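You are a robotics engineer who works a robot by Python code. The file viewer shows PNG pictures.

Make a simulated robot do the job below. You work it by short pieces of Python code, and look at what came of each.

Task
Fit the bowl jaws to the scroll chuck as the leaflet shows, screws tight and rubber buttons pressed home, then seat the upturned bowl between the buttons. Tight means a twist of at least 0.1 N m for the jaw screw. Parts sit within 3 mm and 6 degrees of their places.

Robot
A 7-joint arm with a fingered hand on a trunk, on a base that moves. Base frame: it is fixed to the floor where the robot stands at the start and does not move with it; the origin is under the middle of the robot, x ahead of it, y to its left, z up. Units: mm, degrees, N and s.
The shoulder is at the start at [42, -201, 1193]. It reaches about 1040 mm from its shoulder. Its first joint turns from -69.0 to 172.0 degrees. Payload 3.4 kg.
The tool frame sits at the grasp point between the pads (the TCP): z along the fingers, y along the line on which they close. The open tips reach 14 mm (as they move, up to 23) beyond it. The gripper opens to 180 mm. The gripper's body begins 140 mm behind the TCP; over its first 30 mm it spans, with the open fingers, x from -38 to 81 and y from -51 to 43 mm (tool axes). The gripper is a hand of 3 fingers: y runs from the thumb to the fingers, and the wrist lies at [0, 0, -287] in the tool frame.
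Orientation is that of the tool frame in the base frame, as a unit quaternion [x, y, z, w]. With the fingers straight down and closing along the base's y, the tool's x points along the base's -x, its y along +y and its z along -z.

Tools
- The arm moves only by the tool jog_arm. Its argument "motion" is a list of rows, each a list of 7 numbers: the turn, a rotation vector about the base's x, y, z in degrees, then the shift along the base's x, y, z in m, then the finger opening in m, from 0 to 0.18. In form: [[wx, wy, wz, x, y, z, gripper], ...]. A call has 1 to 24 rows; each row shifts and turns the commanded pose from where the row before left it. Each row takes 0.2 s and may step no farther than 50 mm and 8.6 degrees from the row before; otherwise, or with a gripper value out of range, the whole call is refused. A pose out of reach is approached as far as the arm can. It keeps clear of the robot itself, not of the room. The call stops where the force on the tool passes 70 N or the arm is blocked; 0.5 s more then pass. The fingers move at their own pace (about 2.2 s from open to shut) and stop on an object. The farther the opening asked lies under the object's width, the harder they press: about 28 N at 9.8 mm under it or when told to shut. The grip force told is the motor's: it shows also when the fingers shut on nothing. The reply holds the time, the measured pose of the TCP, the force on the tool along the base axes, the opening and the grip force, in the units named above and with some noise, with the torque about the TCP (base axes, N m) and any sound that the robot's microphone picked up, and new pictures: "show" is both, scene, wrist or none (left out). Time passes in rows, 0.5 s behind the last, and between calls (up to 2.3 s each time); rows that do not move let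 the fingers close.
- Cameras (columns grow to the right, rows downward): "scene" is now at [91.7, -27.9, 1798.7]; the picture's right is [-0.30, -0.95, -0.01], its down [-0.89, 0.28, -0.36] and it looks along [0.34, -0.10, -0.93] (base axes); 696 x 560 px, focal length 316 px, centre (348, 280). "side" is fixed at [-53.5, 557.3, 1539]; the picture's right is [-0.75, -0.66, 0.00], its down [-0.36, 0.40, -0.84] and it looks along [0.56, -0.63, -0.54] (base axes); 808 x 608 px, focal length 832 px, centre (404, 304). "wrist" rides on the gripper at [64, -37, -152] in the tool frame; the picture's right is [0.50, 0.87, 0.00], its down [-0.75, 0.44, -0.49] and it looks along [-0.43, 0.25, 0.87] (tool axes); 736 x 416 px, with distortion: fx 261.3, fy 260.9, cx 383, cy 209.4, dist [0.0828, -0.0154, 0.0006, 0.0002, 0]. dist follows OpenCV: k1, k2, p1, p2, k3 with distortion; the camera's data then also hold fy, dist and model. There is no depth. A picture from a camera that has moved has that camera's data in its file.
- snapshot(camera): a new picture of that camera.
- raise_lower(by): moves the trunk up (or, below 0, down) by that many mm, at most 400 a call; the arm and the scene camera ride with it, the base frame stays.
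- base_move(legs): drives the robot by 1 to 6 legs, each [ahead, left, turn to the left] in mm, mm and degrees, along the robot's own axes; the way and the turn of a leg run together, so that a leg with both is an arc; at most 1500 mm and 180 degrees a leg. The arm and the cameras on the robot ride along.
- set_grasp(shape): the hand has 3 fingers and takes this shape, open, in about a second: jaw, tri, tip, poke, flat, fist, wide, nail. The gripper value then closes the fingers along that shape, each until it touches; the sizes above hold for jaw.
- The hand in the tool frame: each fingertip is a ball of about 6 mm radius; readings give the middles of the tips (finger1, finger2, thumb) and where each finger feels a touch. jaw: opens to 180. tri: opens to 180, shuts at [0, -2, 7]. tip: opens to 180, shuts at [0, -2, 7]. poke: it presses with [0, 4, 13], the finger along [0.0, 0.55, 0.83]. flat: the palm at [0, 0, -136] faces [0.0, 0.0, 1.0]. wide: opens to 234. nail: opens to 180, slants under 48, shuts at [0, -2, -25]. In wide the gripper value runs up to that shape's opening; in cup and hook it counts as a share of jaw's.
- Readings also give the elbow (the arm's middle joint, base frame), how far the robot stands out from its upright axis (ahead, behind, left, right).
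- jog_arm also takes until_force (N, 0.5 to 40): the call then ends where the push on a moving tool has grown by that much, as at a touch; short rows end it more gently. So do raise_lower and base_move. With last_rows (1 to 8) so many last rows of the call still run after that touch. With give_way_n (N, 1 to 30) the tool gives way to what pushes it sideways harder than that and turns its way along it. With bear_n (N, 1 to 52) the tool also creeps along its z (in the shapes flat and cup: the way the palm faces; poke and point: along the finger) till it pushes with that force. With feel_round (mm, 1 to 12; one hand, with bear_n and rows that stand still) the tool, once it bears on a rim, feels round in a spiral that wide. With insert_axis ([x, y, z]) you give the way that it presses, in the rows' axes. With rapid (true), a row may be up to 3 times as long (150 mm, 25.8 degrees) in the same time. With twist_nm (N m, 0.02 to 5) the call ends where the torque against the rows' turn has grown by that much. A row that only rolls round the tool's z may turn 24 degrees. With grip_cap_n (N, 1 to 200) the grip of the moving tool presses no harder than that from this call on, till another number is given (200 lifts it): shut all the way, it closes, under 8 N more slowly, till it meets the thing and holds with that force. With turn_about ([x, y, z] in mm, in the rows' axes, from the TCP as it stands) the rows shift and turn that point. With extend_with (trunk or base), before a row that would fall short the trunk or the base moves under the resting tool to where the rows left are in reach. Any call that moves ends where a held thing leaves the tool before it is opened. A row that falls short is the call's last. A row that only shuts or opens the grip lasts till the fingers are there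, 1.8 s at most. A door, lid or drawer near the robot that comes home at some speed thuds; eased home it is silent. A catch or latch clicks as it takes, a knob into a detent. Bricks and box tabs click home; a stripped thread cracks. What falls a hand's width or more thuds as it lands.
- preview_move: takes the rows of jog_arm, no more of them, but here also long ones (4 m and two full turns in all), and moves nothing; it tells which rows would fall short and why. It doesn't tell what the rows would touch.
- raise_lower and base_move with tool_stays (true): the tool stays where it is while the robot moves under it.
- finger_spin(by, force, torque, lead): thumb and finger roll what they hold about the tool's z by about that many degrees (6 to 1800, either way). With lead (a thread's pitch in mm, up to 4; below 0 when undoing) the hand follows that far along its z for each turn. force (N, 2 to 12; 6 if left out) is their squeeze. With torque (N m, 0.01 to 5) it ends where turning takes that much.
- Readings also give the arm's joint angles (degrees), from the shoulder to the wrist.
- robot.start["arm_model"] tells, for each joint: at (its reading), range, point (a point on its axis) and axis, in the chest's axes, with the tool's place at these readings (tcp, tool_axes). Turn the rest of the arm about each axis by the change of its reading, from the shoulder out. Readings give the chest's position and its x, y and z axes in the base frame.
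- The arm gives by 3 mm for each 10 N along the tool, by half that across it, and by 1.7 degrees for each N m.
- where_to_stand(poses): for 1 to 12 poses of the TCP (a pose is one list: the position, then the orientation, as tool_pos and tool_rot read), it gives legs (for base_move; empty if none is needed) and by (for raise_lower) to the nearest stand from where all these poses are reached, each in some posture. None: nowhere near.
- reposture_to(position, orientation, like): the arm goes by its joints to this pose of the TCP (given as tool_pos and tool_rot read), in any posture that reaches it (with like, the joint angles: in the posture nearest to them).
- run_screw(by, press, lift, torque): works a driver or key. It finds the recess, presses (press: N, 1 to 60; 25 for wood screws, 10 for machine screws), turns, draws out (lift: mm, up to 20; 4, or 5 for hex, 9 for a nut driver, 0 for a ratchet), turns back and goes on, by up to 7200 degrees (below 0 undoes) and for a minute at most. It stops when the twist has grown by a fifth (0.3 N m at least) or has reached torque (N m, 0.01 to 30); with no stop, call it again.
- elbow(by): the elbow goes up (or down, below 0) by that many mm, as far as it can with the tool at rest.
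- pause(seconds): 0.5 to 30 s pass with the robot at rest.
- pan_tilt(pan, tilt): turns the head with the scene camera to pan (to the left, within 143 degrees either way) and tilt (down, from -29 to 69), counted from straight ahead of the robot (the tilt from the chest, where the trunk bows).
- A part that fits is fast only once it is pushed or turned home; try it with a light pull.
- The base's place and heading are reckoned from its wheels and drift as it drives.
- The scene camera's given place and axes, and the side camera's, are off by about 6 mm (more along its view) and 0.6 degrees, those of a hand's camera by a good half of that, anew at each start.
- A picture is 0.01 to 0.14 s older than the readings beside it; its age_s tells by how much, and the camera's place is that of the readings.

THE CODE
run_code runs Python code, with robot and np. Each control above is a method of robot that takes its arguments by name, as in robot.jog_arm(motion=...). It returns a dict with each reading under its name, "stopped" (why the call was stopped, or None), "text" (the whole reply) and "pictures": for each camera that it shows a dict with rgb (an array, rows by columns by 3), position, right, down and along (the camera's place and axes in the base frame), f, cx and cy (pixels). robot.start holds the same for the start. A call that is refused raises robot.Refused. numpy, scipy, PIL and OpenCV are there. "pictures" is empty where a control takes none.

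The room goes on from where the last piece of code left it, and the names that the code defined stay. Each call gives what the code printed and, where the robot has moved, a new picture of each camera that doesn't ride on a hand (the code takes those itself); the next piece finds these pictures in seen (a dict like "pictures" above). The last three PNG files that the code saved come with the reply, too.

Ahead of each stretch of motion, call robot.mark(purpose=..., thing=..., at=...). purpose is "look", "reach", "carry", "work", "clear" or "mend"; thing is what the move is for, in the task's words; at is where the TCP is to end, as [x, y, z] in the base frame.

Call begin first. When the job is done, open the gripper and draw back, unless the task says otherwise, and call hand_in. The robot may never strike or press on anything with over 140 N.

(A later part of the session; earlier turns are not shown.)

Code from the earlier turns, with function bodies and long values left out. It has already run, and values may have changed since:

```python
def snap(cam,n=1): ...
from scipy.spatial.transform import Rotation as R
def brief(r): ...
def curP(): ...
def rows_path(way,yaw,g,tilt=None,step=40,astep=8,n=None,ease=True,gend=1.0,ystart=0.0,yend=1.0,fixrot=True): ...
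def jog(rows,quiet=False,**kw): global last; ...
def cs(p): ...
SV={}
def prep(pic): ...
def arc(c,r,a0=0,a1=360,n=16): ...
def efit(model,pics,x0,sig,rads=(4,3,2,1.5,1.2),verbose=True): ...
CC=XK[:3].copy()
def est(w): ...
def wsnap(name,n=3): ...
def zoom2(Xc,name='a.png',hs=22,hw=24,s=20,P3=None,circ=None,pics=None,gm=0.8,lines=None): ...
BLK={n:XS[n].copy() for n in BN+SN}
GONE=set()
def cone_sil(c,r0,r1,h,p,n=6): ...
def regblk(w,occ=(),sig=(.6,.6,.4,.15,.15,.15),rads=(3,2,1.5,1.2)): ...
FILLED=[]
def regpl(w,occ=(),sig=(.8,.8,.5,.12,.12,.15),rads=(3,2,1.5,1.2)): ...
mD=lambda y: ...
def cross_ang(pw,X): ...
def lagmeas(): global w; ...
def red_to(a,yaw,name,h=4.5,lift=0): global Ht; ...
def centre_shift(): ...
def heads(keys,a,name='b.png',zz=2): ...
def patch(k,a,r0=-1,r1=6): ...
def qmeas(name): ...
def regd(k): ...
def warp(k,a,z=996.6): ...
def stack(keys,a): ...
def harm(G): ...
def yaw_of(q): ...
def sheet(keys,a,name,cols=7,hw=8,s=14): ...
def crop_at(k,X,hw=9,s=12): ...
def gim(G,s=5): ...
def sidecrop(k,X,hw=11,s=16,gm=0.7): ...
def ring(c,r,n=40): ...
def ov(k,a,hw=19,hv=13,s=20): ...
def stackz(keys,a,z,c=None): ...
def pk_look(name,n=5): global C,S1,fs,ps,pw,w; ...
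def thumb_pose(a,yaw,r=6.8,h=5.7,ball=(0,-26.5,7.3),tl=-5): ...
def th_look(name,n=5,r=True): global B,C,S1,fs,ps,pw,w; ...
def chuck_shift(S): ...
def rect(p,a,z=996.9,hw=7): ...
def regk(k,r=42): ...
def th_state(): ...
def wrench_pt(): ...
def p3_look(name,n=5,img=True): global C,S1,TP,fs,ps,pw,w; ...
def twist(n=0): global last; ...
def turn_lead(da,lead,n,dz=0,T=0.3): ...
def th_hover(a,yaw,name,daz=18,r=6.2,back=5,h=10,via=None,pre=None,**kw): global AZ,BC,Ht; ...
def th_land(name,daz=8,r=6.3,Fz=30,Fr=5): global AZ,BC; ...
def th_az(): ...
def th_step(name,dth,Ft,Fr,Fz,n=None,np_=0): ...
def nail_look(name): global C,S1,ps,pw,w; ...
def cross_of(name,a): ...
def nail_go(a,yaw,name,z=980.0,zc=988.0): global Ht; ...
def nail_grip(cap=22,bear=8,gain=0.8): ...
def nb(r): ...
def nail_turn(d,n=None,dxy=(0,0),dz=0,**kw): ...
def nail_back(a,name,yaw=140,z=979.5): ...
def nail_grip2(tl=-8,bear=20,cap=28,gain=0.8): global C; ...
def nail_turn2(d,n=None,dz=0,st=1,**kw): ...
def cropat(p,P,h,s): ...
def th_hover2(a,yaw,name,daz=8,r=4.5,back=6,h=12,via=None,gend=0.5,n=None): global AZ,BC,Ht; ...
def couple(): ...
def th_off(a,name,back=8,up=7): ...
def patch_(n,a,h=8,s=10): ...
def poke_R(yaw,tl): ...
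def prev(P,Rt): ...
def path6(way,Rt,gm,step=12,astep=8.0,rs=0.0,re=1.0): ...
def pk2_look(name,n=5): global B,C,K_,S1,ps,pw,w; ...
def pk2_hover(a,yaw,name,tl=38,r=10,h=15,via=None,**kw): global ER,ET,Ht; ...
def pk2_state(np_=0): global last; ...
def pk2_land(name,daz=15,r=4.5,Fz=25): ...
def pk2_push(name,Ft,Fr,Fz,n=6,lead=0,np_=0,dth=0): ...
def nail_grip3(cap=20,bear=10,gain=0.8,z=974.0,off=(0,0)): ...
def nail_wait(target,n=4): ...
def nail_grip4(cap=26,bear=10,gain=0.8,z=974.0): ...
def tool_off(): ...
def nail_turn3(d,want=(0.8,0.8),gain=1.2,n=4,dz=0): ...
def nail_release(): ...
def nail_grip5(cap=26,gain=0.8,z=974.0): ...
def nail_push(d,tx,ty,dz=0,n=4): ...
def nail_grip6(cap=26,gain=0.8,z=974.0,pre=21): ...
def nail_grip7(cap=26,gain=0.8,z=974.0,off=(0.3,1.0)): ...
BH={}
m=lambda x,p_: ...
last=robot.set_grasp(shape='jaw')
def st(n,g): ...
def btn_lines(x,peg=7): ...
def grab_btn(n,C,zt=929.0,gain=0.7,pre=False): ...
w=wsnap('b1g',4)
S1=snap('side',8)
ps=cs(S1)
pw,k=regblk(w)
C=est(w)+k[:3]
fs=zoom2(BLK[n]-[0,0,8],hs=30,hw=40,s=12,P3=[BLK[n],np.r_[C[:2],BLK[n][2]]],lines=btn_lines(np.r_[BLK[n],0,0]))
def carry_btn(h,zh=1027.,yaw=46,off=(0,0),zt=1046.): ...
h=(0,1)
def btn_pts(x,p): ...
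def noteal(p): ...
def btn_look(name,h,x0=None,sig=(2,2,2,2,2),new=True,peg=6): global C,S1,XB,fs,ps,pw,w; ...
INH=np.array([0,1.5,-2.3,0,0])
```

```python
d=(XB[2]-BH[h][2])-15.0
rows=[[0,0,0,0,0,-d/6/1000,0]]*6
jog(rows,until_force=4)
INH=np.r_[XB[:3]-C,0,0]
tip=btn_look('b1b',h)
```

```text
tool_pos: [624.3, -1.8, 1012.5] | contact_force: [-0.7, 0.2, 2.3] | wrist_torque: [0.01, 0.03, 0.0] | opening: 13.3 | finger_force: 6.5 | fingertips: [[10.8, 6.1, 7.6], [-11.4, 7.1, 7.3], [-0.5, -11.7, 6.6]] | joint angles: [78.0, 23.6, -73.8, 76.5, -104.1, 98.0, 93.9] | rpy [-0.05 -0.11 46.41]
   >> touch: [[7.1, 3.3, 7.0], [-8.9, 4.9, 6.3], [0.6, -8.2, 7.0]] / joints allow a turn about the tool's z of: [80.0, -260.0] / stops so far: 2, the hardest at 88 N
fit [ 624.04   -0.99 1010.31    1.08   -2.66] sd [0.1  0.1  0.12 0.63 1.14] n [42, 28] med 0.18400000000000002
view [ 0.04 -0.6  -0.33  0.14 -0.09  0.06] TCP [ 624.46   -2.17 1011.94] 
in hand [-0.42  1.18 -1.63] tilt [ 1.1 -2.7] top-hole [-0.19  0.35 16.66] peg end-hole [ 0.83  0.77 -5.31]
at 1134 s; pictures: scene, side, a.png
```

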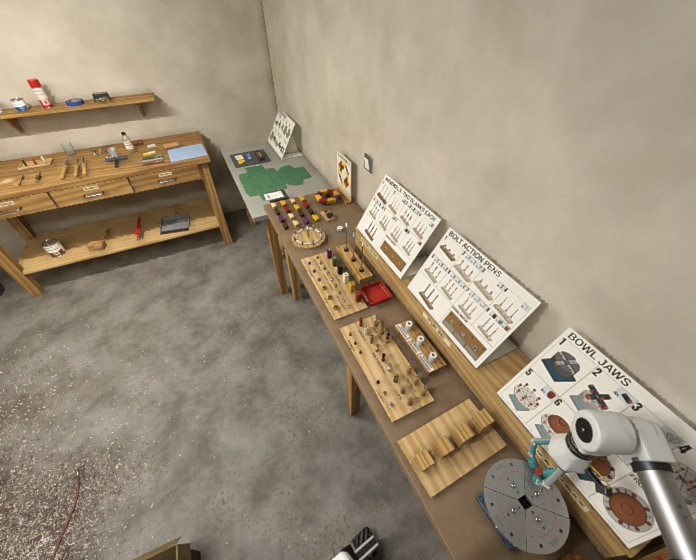

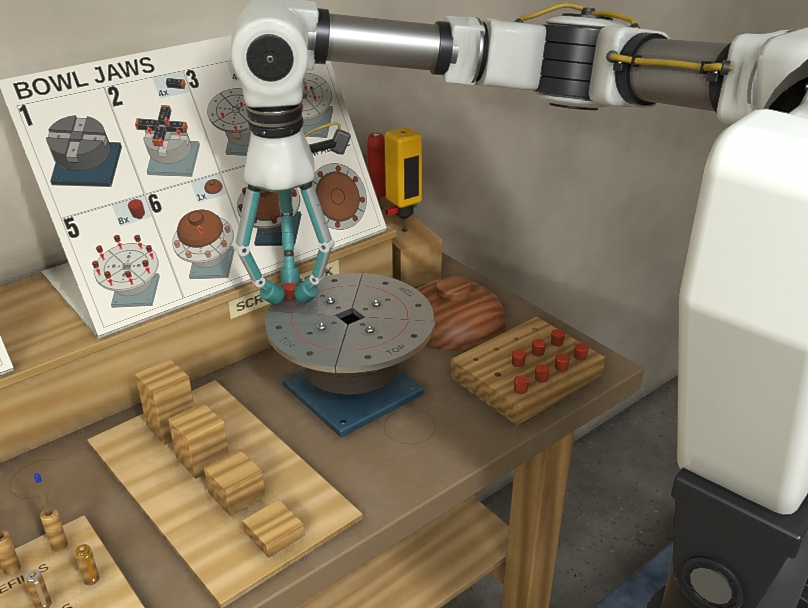

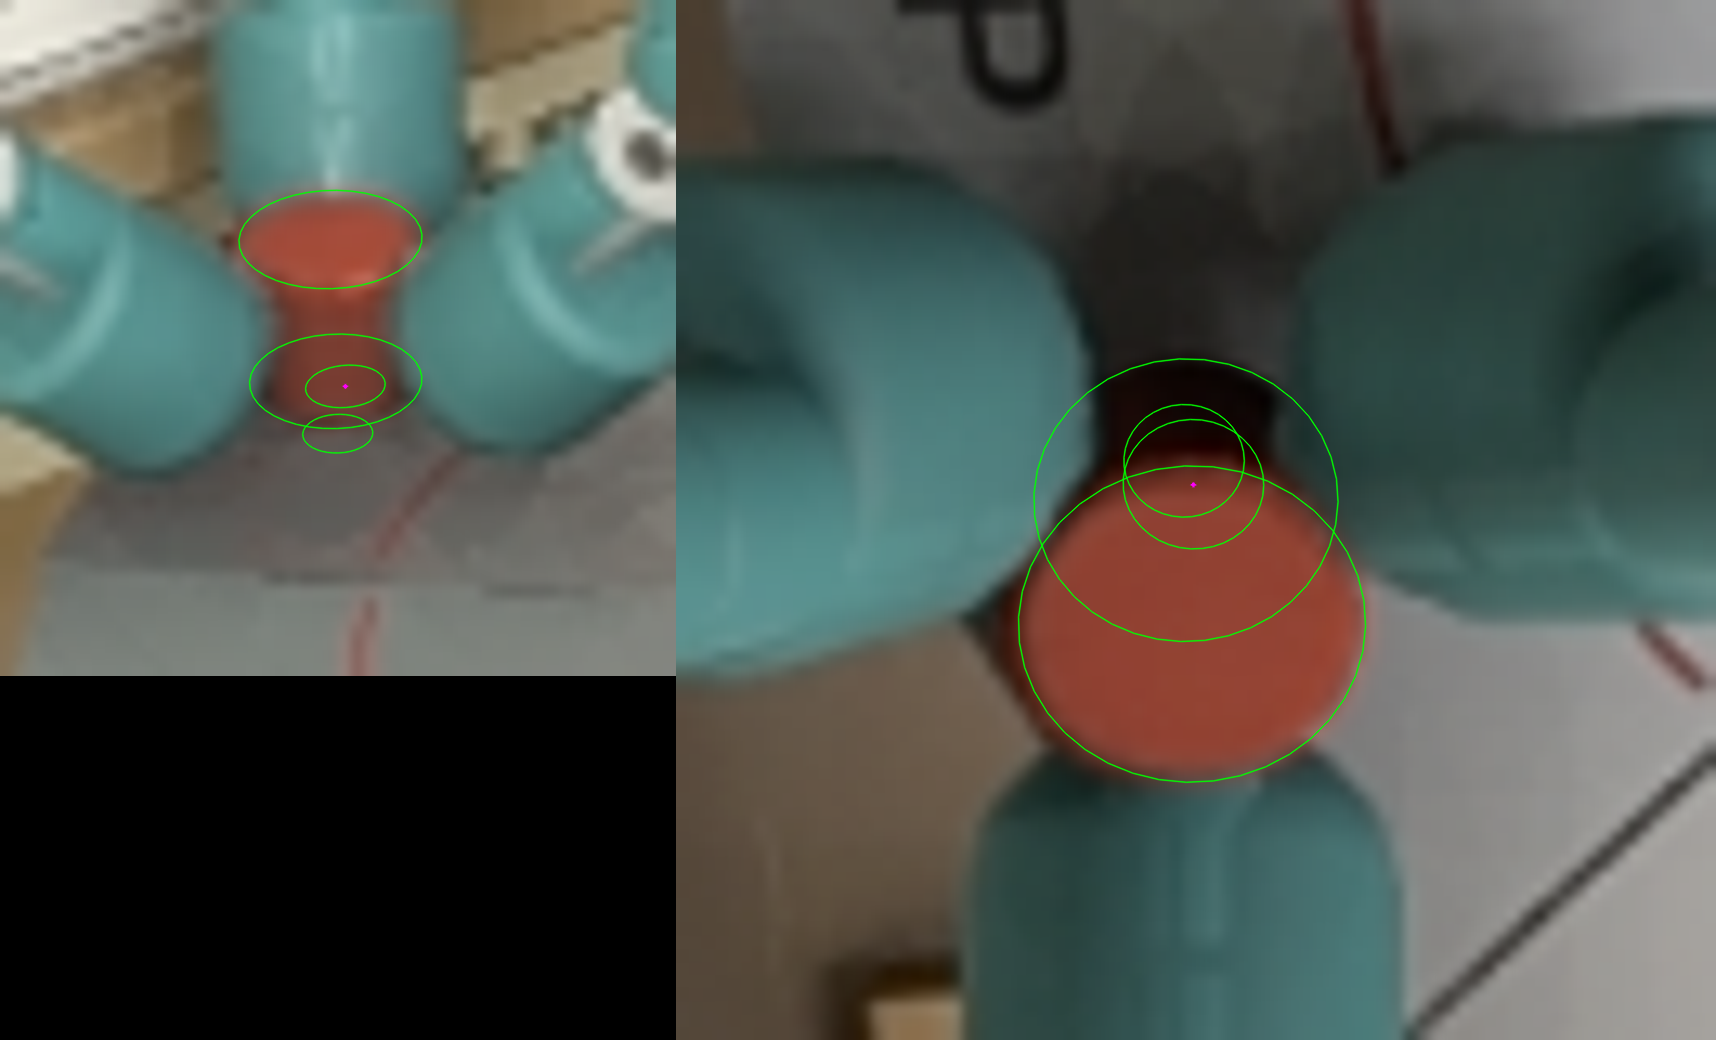

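```python
robot.mark(purpose='work',thing='rubber button: press home',at=[float(BH[h][0]),float(BH[h][1]),1010.5])
jog([[0,0,0,0,0,-0.002,0]]*4+st(2,0))
tip=btn_look('b1c',h)
```

```text
tool_pos: [623.1, -1.7, 1008.4] | contact_force: [1.7, -1.4, 9.9] | wrist_torque: [0.0, -0.02, 0.01] | opening: 14.8 | finger_force: 7.7 | fingertips: [[10.0, 6.0, 6.7], [-12.5, 5.7, 6.5], [-0.5, -11.7, 6.6]] | joint angles: [77.8, 23.6, -73.9, 76.6, -104.4, 97.6, 94.0] | rpy [-0.14 -0.32 46.41]
   >> mean force: [0.83, -1.58, 11.2] / touch: [[7.2, 3.5, 6.8], [-8.0, 4.6, 5.4], [-0.1, -8.6, 5.5]] / joints allow a turn about the tool's z of: [80.0, -260.0] / heard: snap / stops so far: 2, the hardest at 88 N
fit [ 623.79   -1.21 1009.45    0.52   -3.13] sd [0.11 0.12 0.13 0.76 1.36] n [42, 28] med 0.26
view [ 0.95 -1.11  0.47  0.28 -0.11  0.12] TCP [ 623.97   -2.52 1008.85] 
in hand [-0.18  1.31  0.6 ] tilt [ 0.5 -3.1] top-hole [-0.44  0.13 15.8 ] peg end-hole [ 0.76  0.33 -6.17]
at 1135 s; pictures: scene, side, a.png
```

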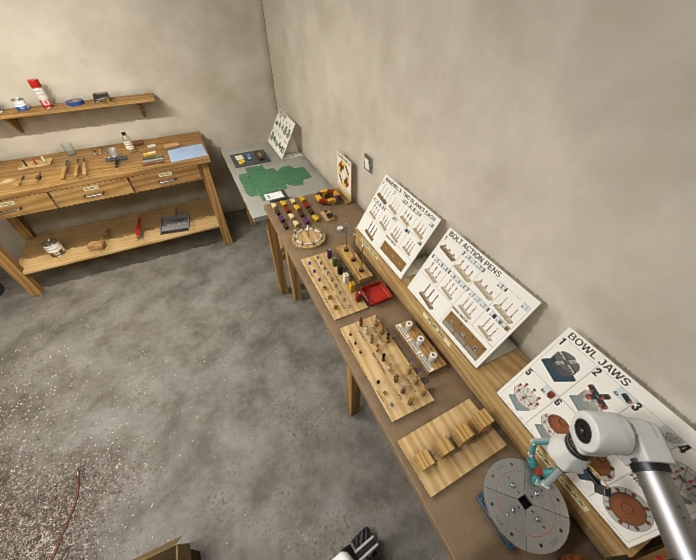

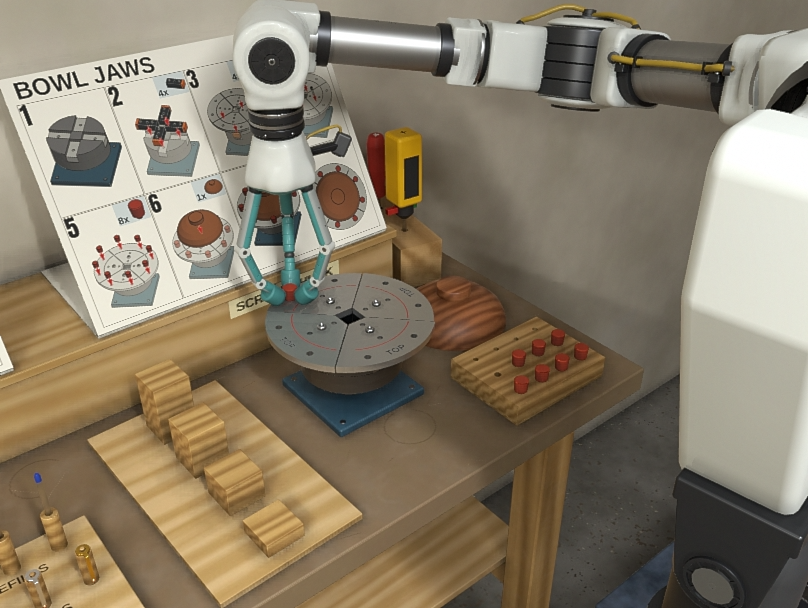

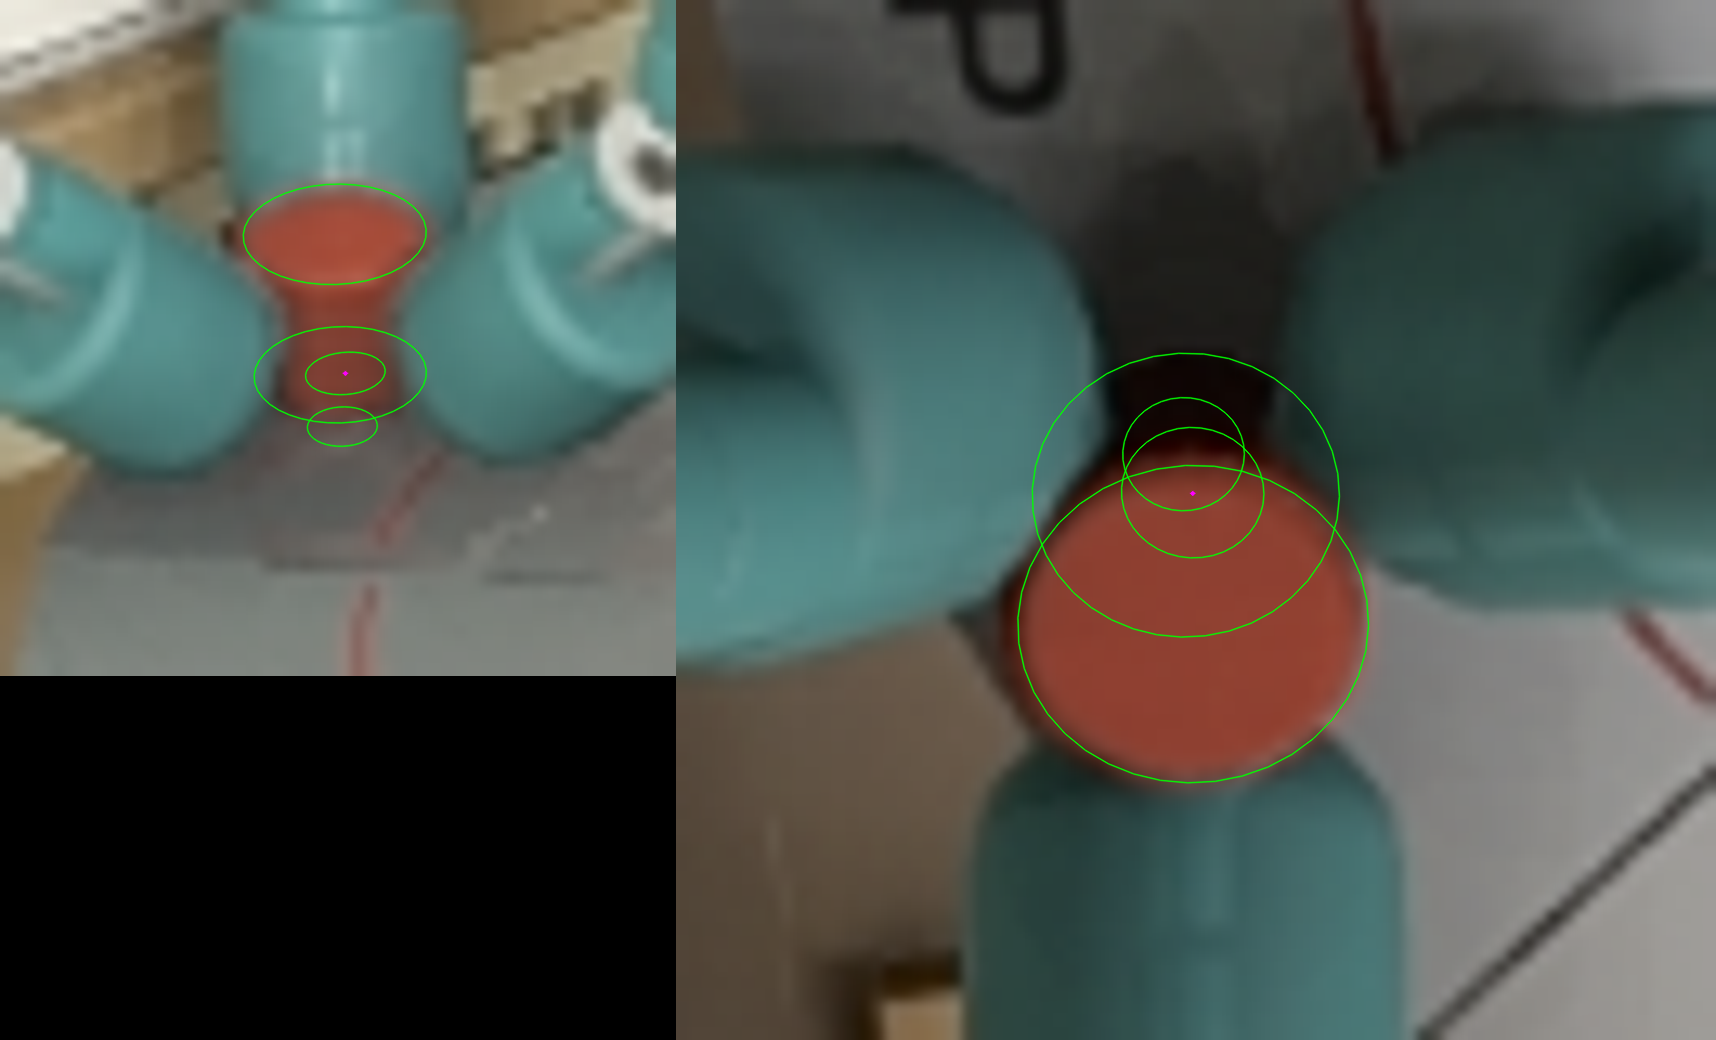

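```python
robot.mark(purpose='work',thing='rubber button: light pull to check',at=[float(BH[h][0]),float(BH[h][1]),1013.])
jog([[0,0,0,0,0,0.0035,0]]*3+st(2,0))
tip=btn_look('b1d',h)
```

```text
tool_pos: [623.6, -2.2, 1011.6] | contact_force: [0.4, -0.1, -6.8] | wrist_torque: [0.02, 0.0, 0.0] | opening: 13.5 | finger_force: 8.2 | fingertips: [[10.0, 6.0, 6.7], [-12.0, 6.0, 7.1], [-0.5, -11.7, 6.6]] | joint angles: [78.0, 23.7, -73.8, 76.9, -104.1, 98.0, 94.2] | rpy [-0.15 -0.06 46.41]
   >> mean force: [1.22, -0.48, -5.99] / touch: [[6.5, 3.6, 6.5], [-7.9, 4.8, 6.6], [0.7, -8.5, 6.7]] / joints allow a turn about the tool's z of: [80.0, -260.0] / stops so far: 2, the hardest at 88 N
fit [ 623.82   -1.31 1009.47    0.81   -3.66] sd [0.1  0.11 0.13 0.7  1.22] n [42, 28] med 0.188
view [ 0.74 -0.11 -0.11  0.15  0.03  0.12] TCP [ 624.35   -2.26 1011.38] 
in hand [-0.53  0.96 -1.91] tilt [ 0.8 -3.7] top-hole [-0.41  0.03 15.82] peg end-hole [ 1.    0.34 -6.13]
at 1137 s; pictures: scene, side, a.png
```

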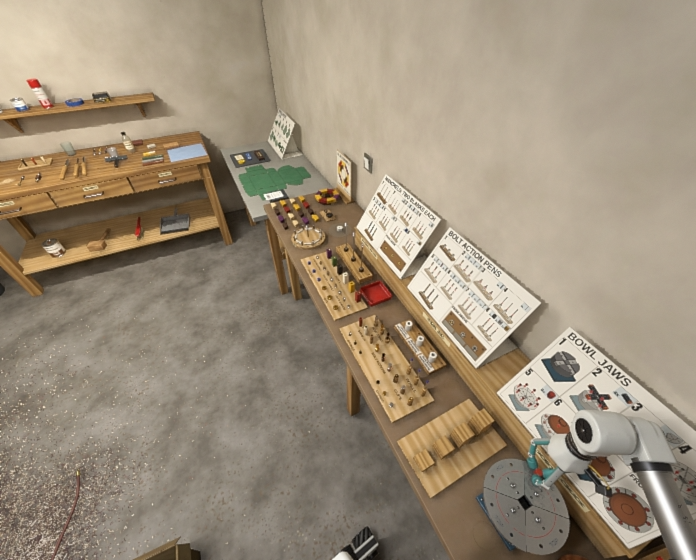

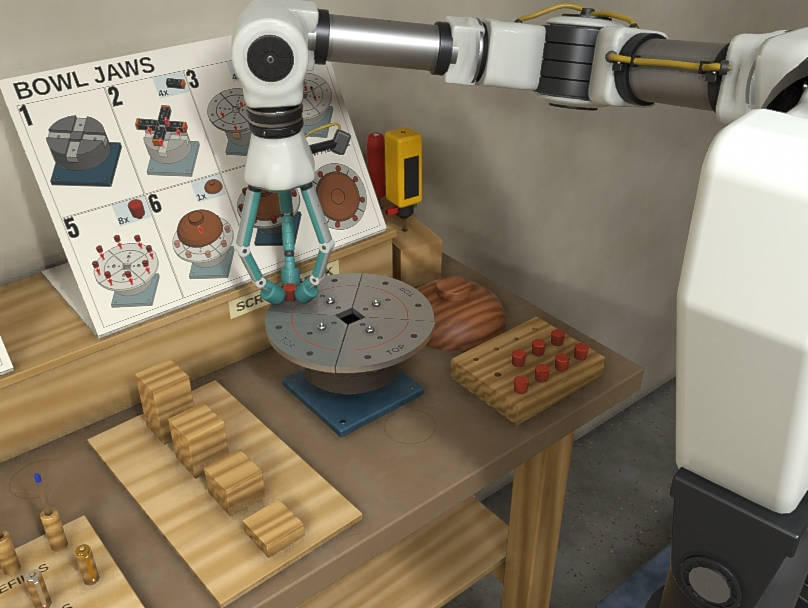

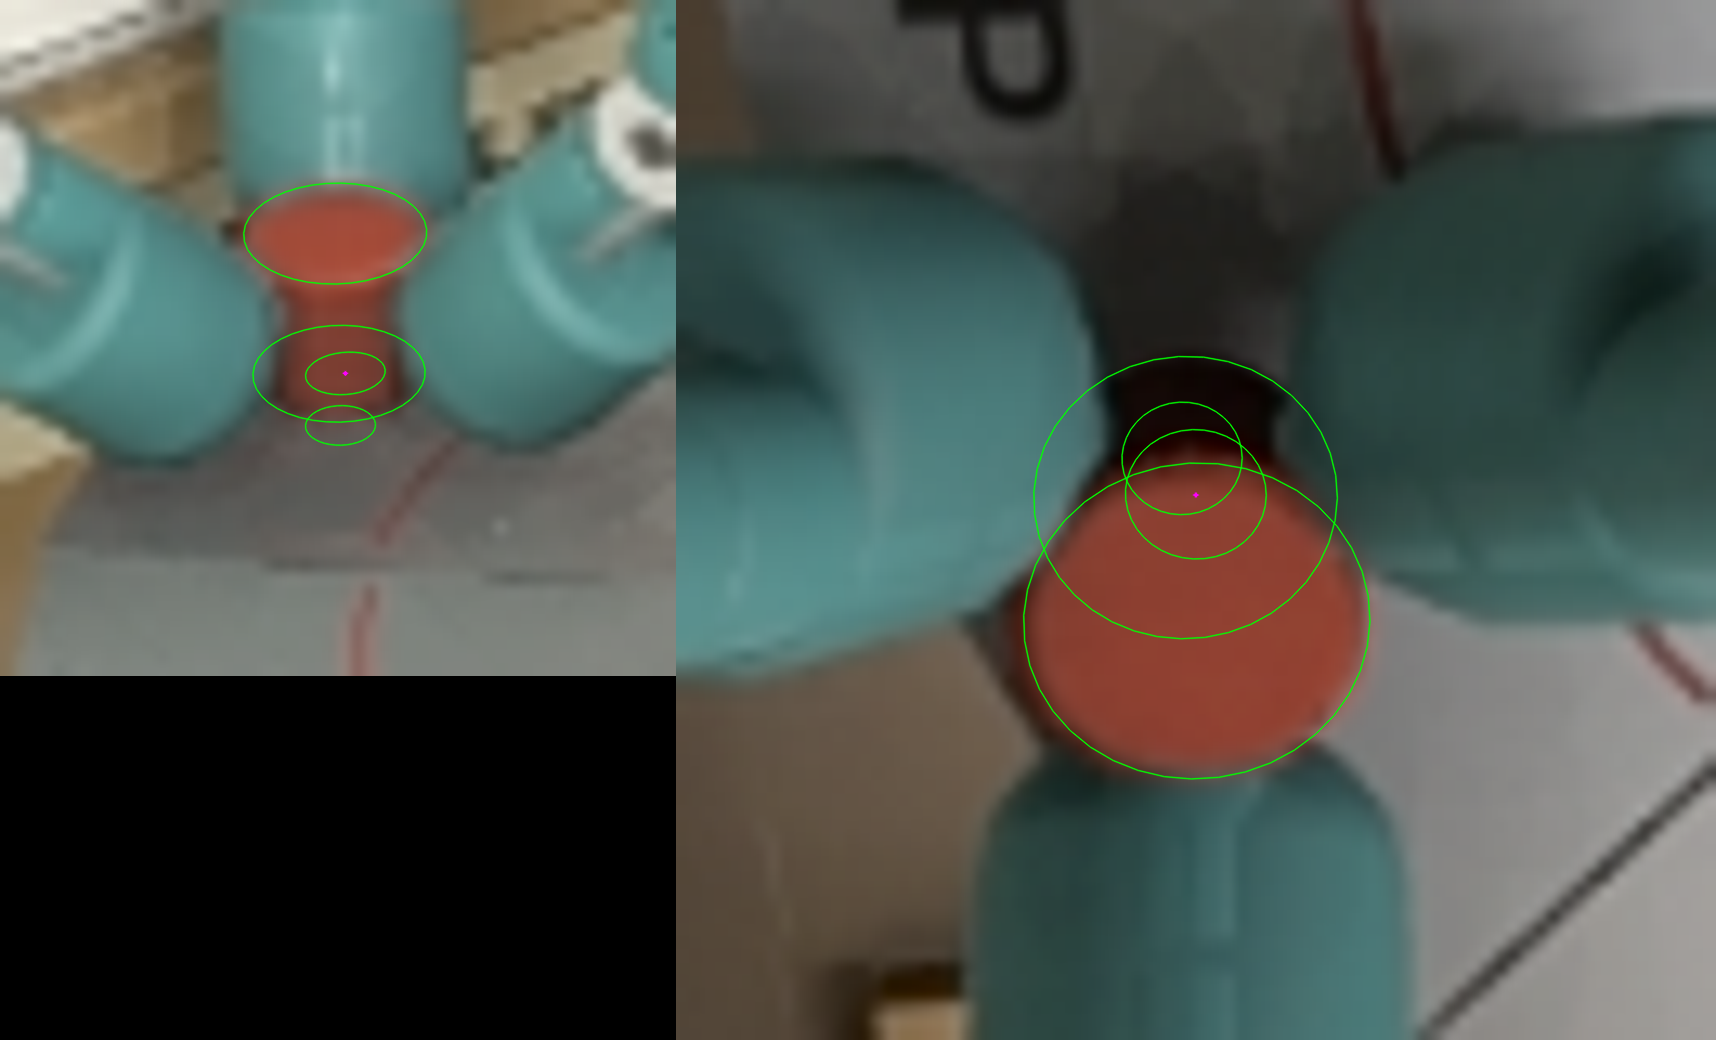

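```python
BIAS=np.array([-0.4,0.05,-0.2])
def to_btn(n,name,yaw=46,zh=950.,gm=29,zc=1036.):
    global w,pw,C
    P0=curP(); tg=np.r_[BLK[n][:2],zh]
    robot.mark(purpose='clear',thing='rubber button',at=[float(P0[0]),float(P0[1]),float(zc)])
    jog([[0,0,0,0,0,0,0.026],[0,0,0,0,0,0.004,gm/1000],[0,0,0,0,0,0.009,gm/1000]],quiet=True)
    robot.mark(purpose='reach',thing='rubber button',at=[float(tg[0]),float(tg[1]),929.])
    P0=curP(); D=np.linalg.norm(tg[:2]-P0[:2]); u=(tg[:2]-P0[:2])/D; dist=np.linalg.norm(tg[:2]-CC[:2])-101
    rows=rows_path([np.r_[P0[:2]+u*4,zc-2],np.r_[P0[:2]+u*25,zc+4],np.r_[tg[:2]-u*min(D-35,max(10,dist-50)),zc],np.r_[tg[:2]-u*4,988],tg],yaw,gm,step=30,astep=7,ystart=0.05,yend=0.7,gend=0.5)
    jog(rows+st(1,gm),quiet=True); print('hover',last['tool_pos'],last['stopped'],last['opening'])
    w=wsnap(name,4); pw,k=regblk(w); C=est(w)+k[:3]; print('view',k,'TCP-button',(C-BLK[n]).round(1))
    return k
def grab_btn(n,C,zt=928.6,gain=0.7):
    d=np.r_[BLK[n][:2],zt]-C; d[:2]*=gain
    fr=[(.5,.2),(.35,.27),(.15,.25),(0,.18),(0,.10)]
    rows=[[0,0,0,float(d[0]*a/1000),float(d[1]*a/1000),float(d[2]*b/1000),(29-0.8*i)/1000] for i,(a,b) in enumerate(fr)]
    jog(rows,until_force=3,grip_cap_n=8,quiet=True)
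    if last['stopped']: brief(last); return False
    jog(st(2,0),quiet=True); print('grip',last['tool_pos'],last['opening'],last['finger_force'],last['touch'],last['mean force'])
    return 11.5<last['opening']<16.5 and last['touch'] is not None and all(t is not None for t in last['touch'])
def fetch(n,h,i,off=(0,0)):
    global tip,INH
    k=to_btn(n,'b%dh'%i)
    if last['stopped'] or np.abs(k[:3]).max()>2.5 or np.abs((C-BLK[n])[:2]).max()>4: print('check'); return
    if not grab_btn(n,C): print('check grip'); return
    GONE.add(n); carry_btn(h,off=off); INH=np.array([0,1.5,-1.5,0.7,-3])
    tip=btn_look('b%da'%i,h)
FILLED.append((BH[h],9,17)); DONE=[h]
h=(90,-1)
fetch('u2',h,2)
```

```text
hover [392.5, -169.7, 948.8] None 29.1
view [ 0.26  0.04 -0.08  0.26 -0.05  0.01] TCP-button [-2.  0. 22.]
grip [392.9, -170.1, 929.3] 14.8 5.5 [[6.7, 2.8, 7.1], [-7.3, 4.7, 7.0], [-0.2, -8.6, 6.4]] [0.16, -0.09, 0.18]
tool_pos: [586.6, 52.5, 1028.1] | contact_force: [0.0, -0.3, -0.7] | wrist_torque: [0.0, 0.02, 0.01] | opening: 14.4 | finger_force: 5.4 | fingertips: [[9.3, 6.0, 7.1], [-11.5, 5.9, 8.3], [0.3, -13.9, 6.5]] | joint angles: [80.1, 19.5, -76.2, 80.6, -101.5, 98.4, 103.2] | rpy [ 0.15  0.06 45.9 ]
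   >> mean force: [0.0, 0.02, -0.35] / touch: [[7.6, 3.3, 6.9], [-7.7, 4.4, 6.4], [0.2, -8.6, 6.4]] / joints allow a turn about the tool's z of: [70.0, -270.0] / stops so far: 2, the hardest at 88 N
fit [ 587.68   51.39 1025.19    1.49   -3.09] sd [0.12 0.13 0.14 0.77 1.11] n [40, 28] med 0.256
view [ 0.12 -0.79 -0.36  0.17 -0.02  0.1 ] TCP [ 587.     51.64 1027.74] 
in hand [ 0.68 -0.24 -2.55] tilt [ 1.5 -3.1] top-hole [ 1.14 -0.26 31.73] peg end-hole [2.32 0.31 9.77]
at 1150 s; pictures: scene, side, a.png
```

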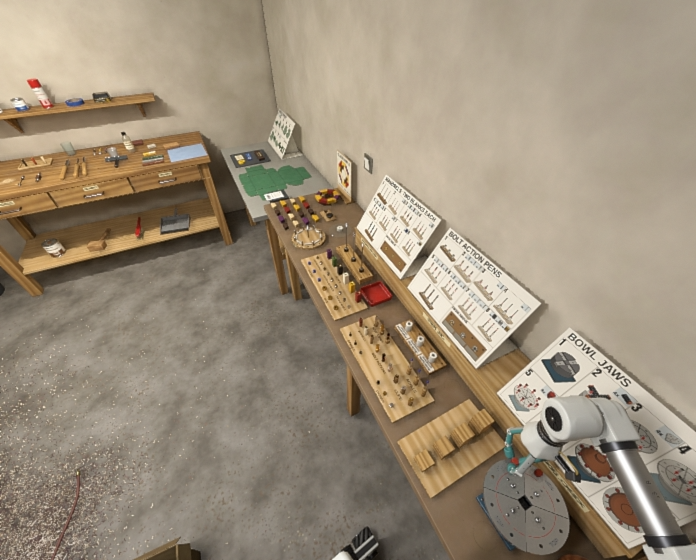

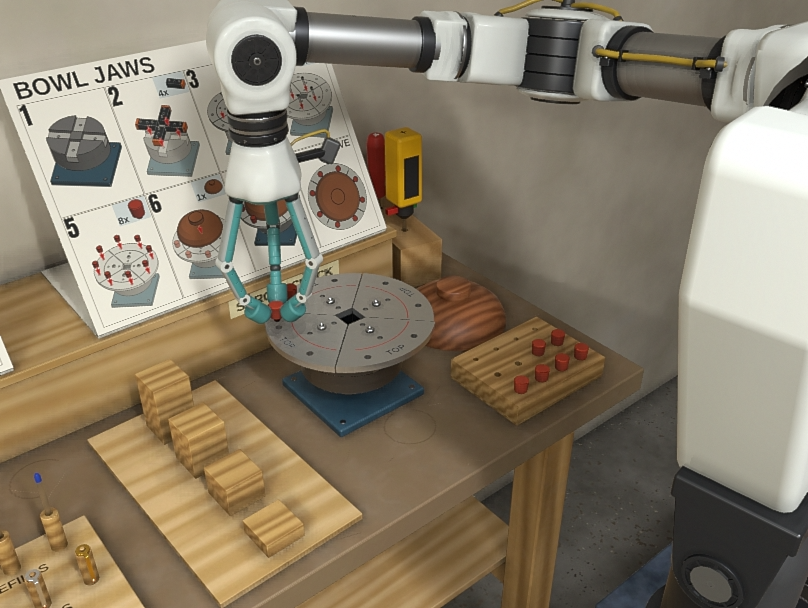

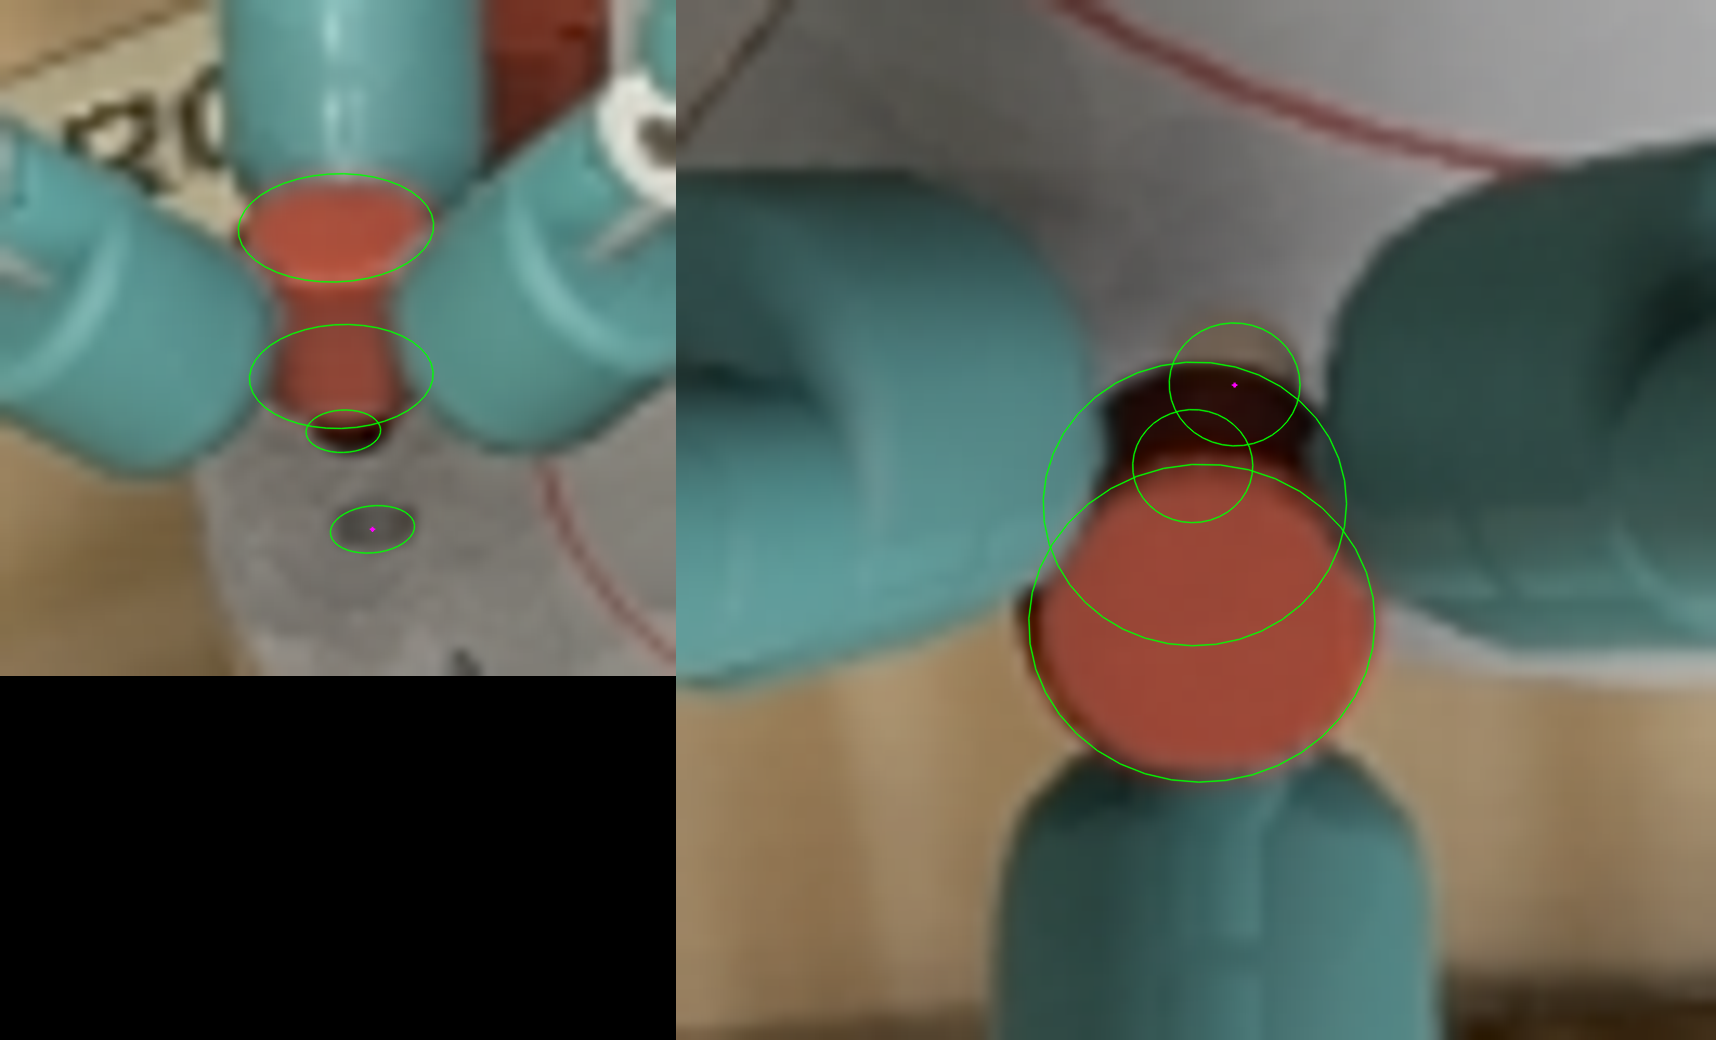

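```python
def lower_btn(h,name,gain=0.8):
    global tip,INH
    e=-(XB[:3]-BIAS-BH[h]); tl=XB[3:]-[0.7,-3.3]; e[:2]-=0.5*np.radians(22)*np.array([-tl[1],tl[0]])
    d=-e[2]-15.0; n=int(np.ceil(d/2.6)); fr=[.6,.4]+[0]*(n-2)
    jog([[0,0,0,float(e[0]*gain*f/1000),float(e[1]*gain*f/1000),float(-d/n/1000),0] for f in fr],until_force=4)
    INH=np.r_[XB[:3]-C,XB[3:]]
    tip=btn_look(name,h)
    return XB[2]-BH[h][2]
def press_btn(h,name,d=8):
    global tip
    robot.mark(purpose='work',thing='rubber button: press home',at=[float(BH[h][0]),float(BH[h][1]),1009.5])
    F=np.array(last['contact_force'],float)
    jog([[0,0,0,0,0,-d/4/1000,0]]*4+st(2,0),quiet=True); snapd='snap' in last['text']; print('press',last['tool_pos'],last['mean force'],'grip',last['finger_force'],'snap' if snapd else 'no sound')
    return snapd
def pull_btn(h,name,extra=3.0):
    global tip
    robot.mark(purpose='work',thing='rubber button: light pull to check',at=[float(BH[h][0]),float(BH[h][1]),1012.])
    d=last['mean force'][2]/1.9+extra
    jog([[0,0,0,0,0,d/3/1000,0]]*3+st(2,0),quiet=True); print('pull',last['tool_pos'],last['mean force'],[l for l in last['text'].split('\n') if 'heard' in l])
    tip=btn_look(name,h)
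lower_btn(h,'b2b')
```

```text
tool_pos: [585.8, 52.8, 1012.1] | contact_force: [0.1, 0.2, 2.4] | wrist_torque: [-0.01, -0.01, 0.0] | opening: 14.8 | finger_force: 7.2 | fingertips: [[11.2, 6.4, 7.2], [-11.0, 5.0, 6.9], [0.7, -12.0, 6.6]] | joint angles: [78.9, 19.6, -76.8, 80.6, -102.4, 97.1, 103.0] | rpy [ 0.11 -0.04 45.9 ]
   >> touch: [[7.0, 3.7, 6.9], [-6.9, 4.4, 7.4], [0.1, -8.6, 5.4]] / joints allow a turn about the tool's z of: [70.0, -270.0] / stops so far: 2, the hardest at 88 N
fit [ 586.46   51.28 1010.64    1.64   -3.29] sd [0.11 0.11 0.14 0.65 1.07] n [42, 28] med 0.22799999999999998
view [ 0.91 -1.65  0.52  0.22 -0.08  0.21] TCP [ 586.71   51.32 1012.54] 
in hand [-0.25 -0.03 -1.9 ] tilt [ 1.6 -3.3] top-hole [-0.08 -0.37 17.19] peg end-hole [ 1.19  0.26 -4.77]
at 1152 s; pictures: scene, side, a.png
```

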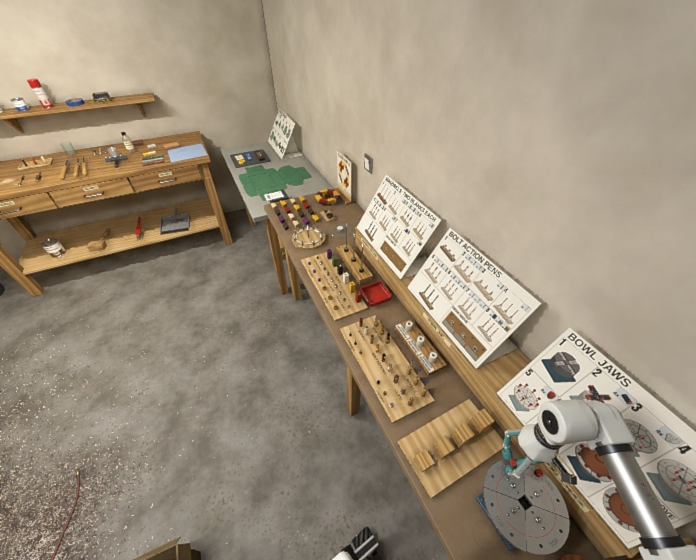

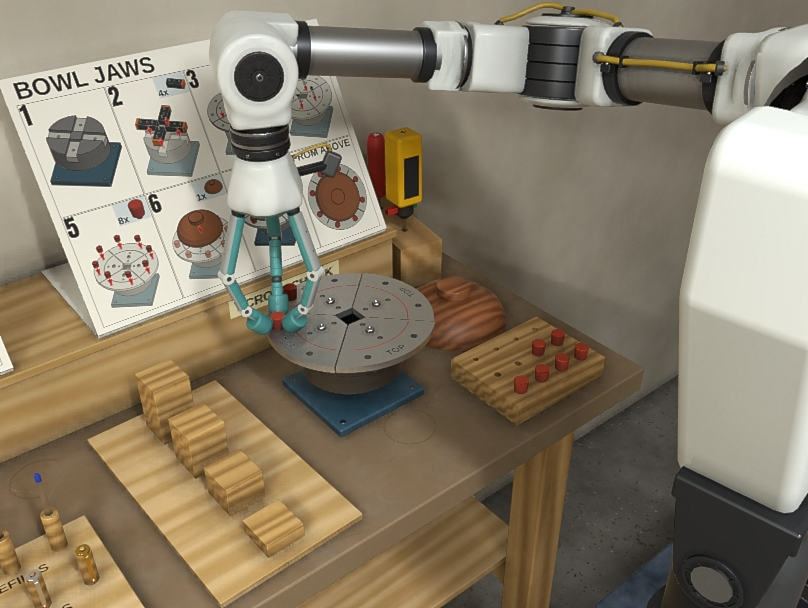

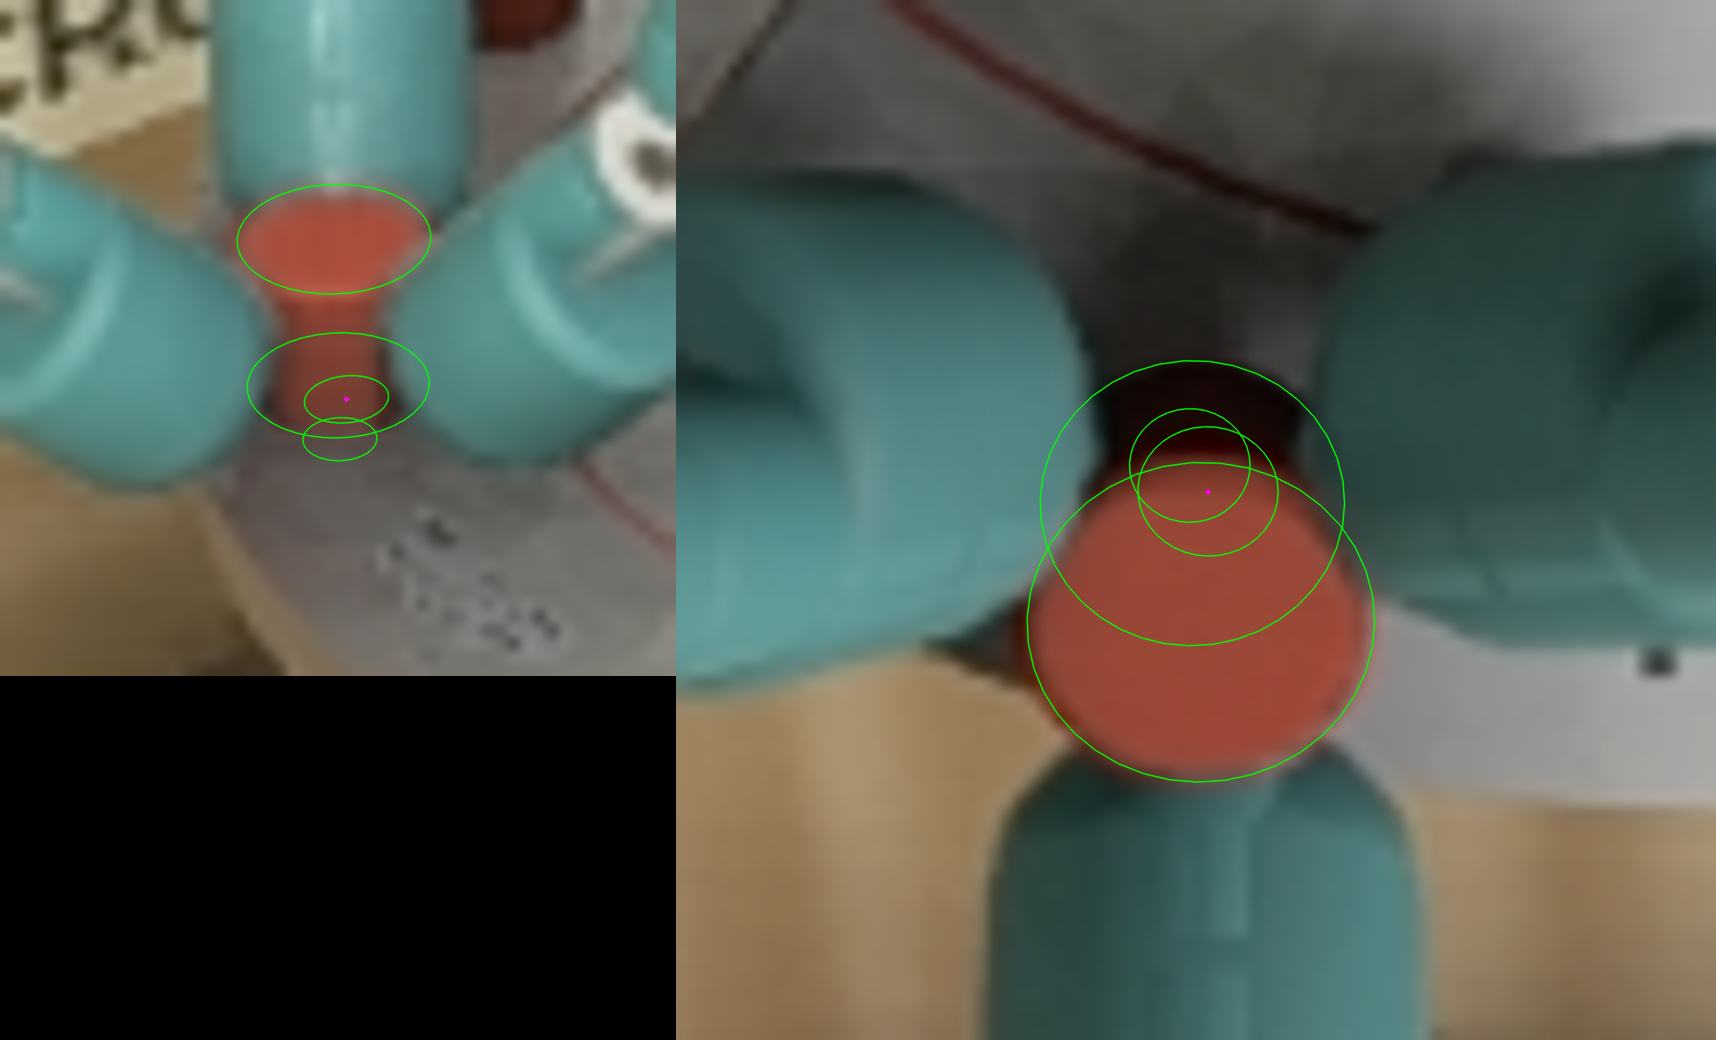

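```python
if press_btn(h,'b2c'): pull_btn(h,'b2d')
else: tip=btn_look('b2c',h)
```

```text
press [586.2, 51.9, 1007.5] [-0.37, 0.24, 10.73] grip 8.5 snap
pull [586.7, 52.4, 1010.2] [0.06, -0.24, -2.39] []
fit [ 586.13   51.28 1009.61    1.23   -4.72] sd [0.11 0.12 0.13 0.71 1.14] n [42, 28] med 0.2
view [ 0.43 -0.79 -0.15  0.17 -0.01  0.26] TCP [ 586.81   51.61 1010.03] 
in hand [-0.68 -0.32 -0.42] tilt [ 1.2 -4.7] top-hole [-0.41 -0.37 16.15] peg end-hole [ 1.4   0.1  -5.77]
at 1155 s; pictures: scene, side, a.png
```

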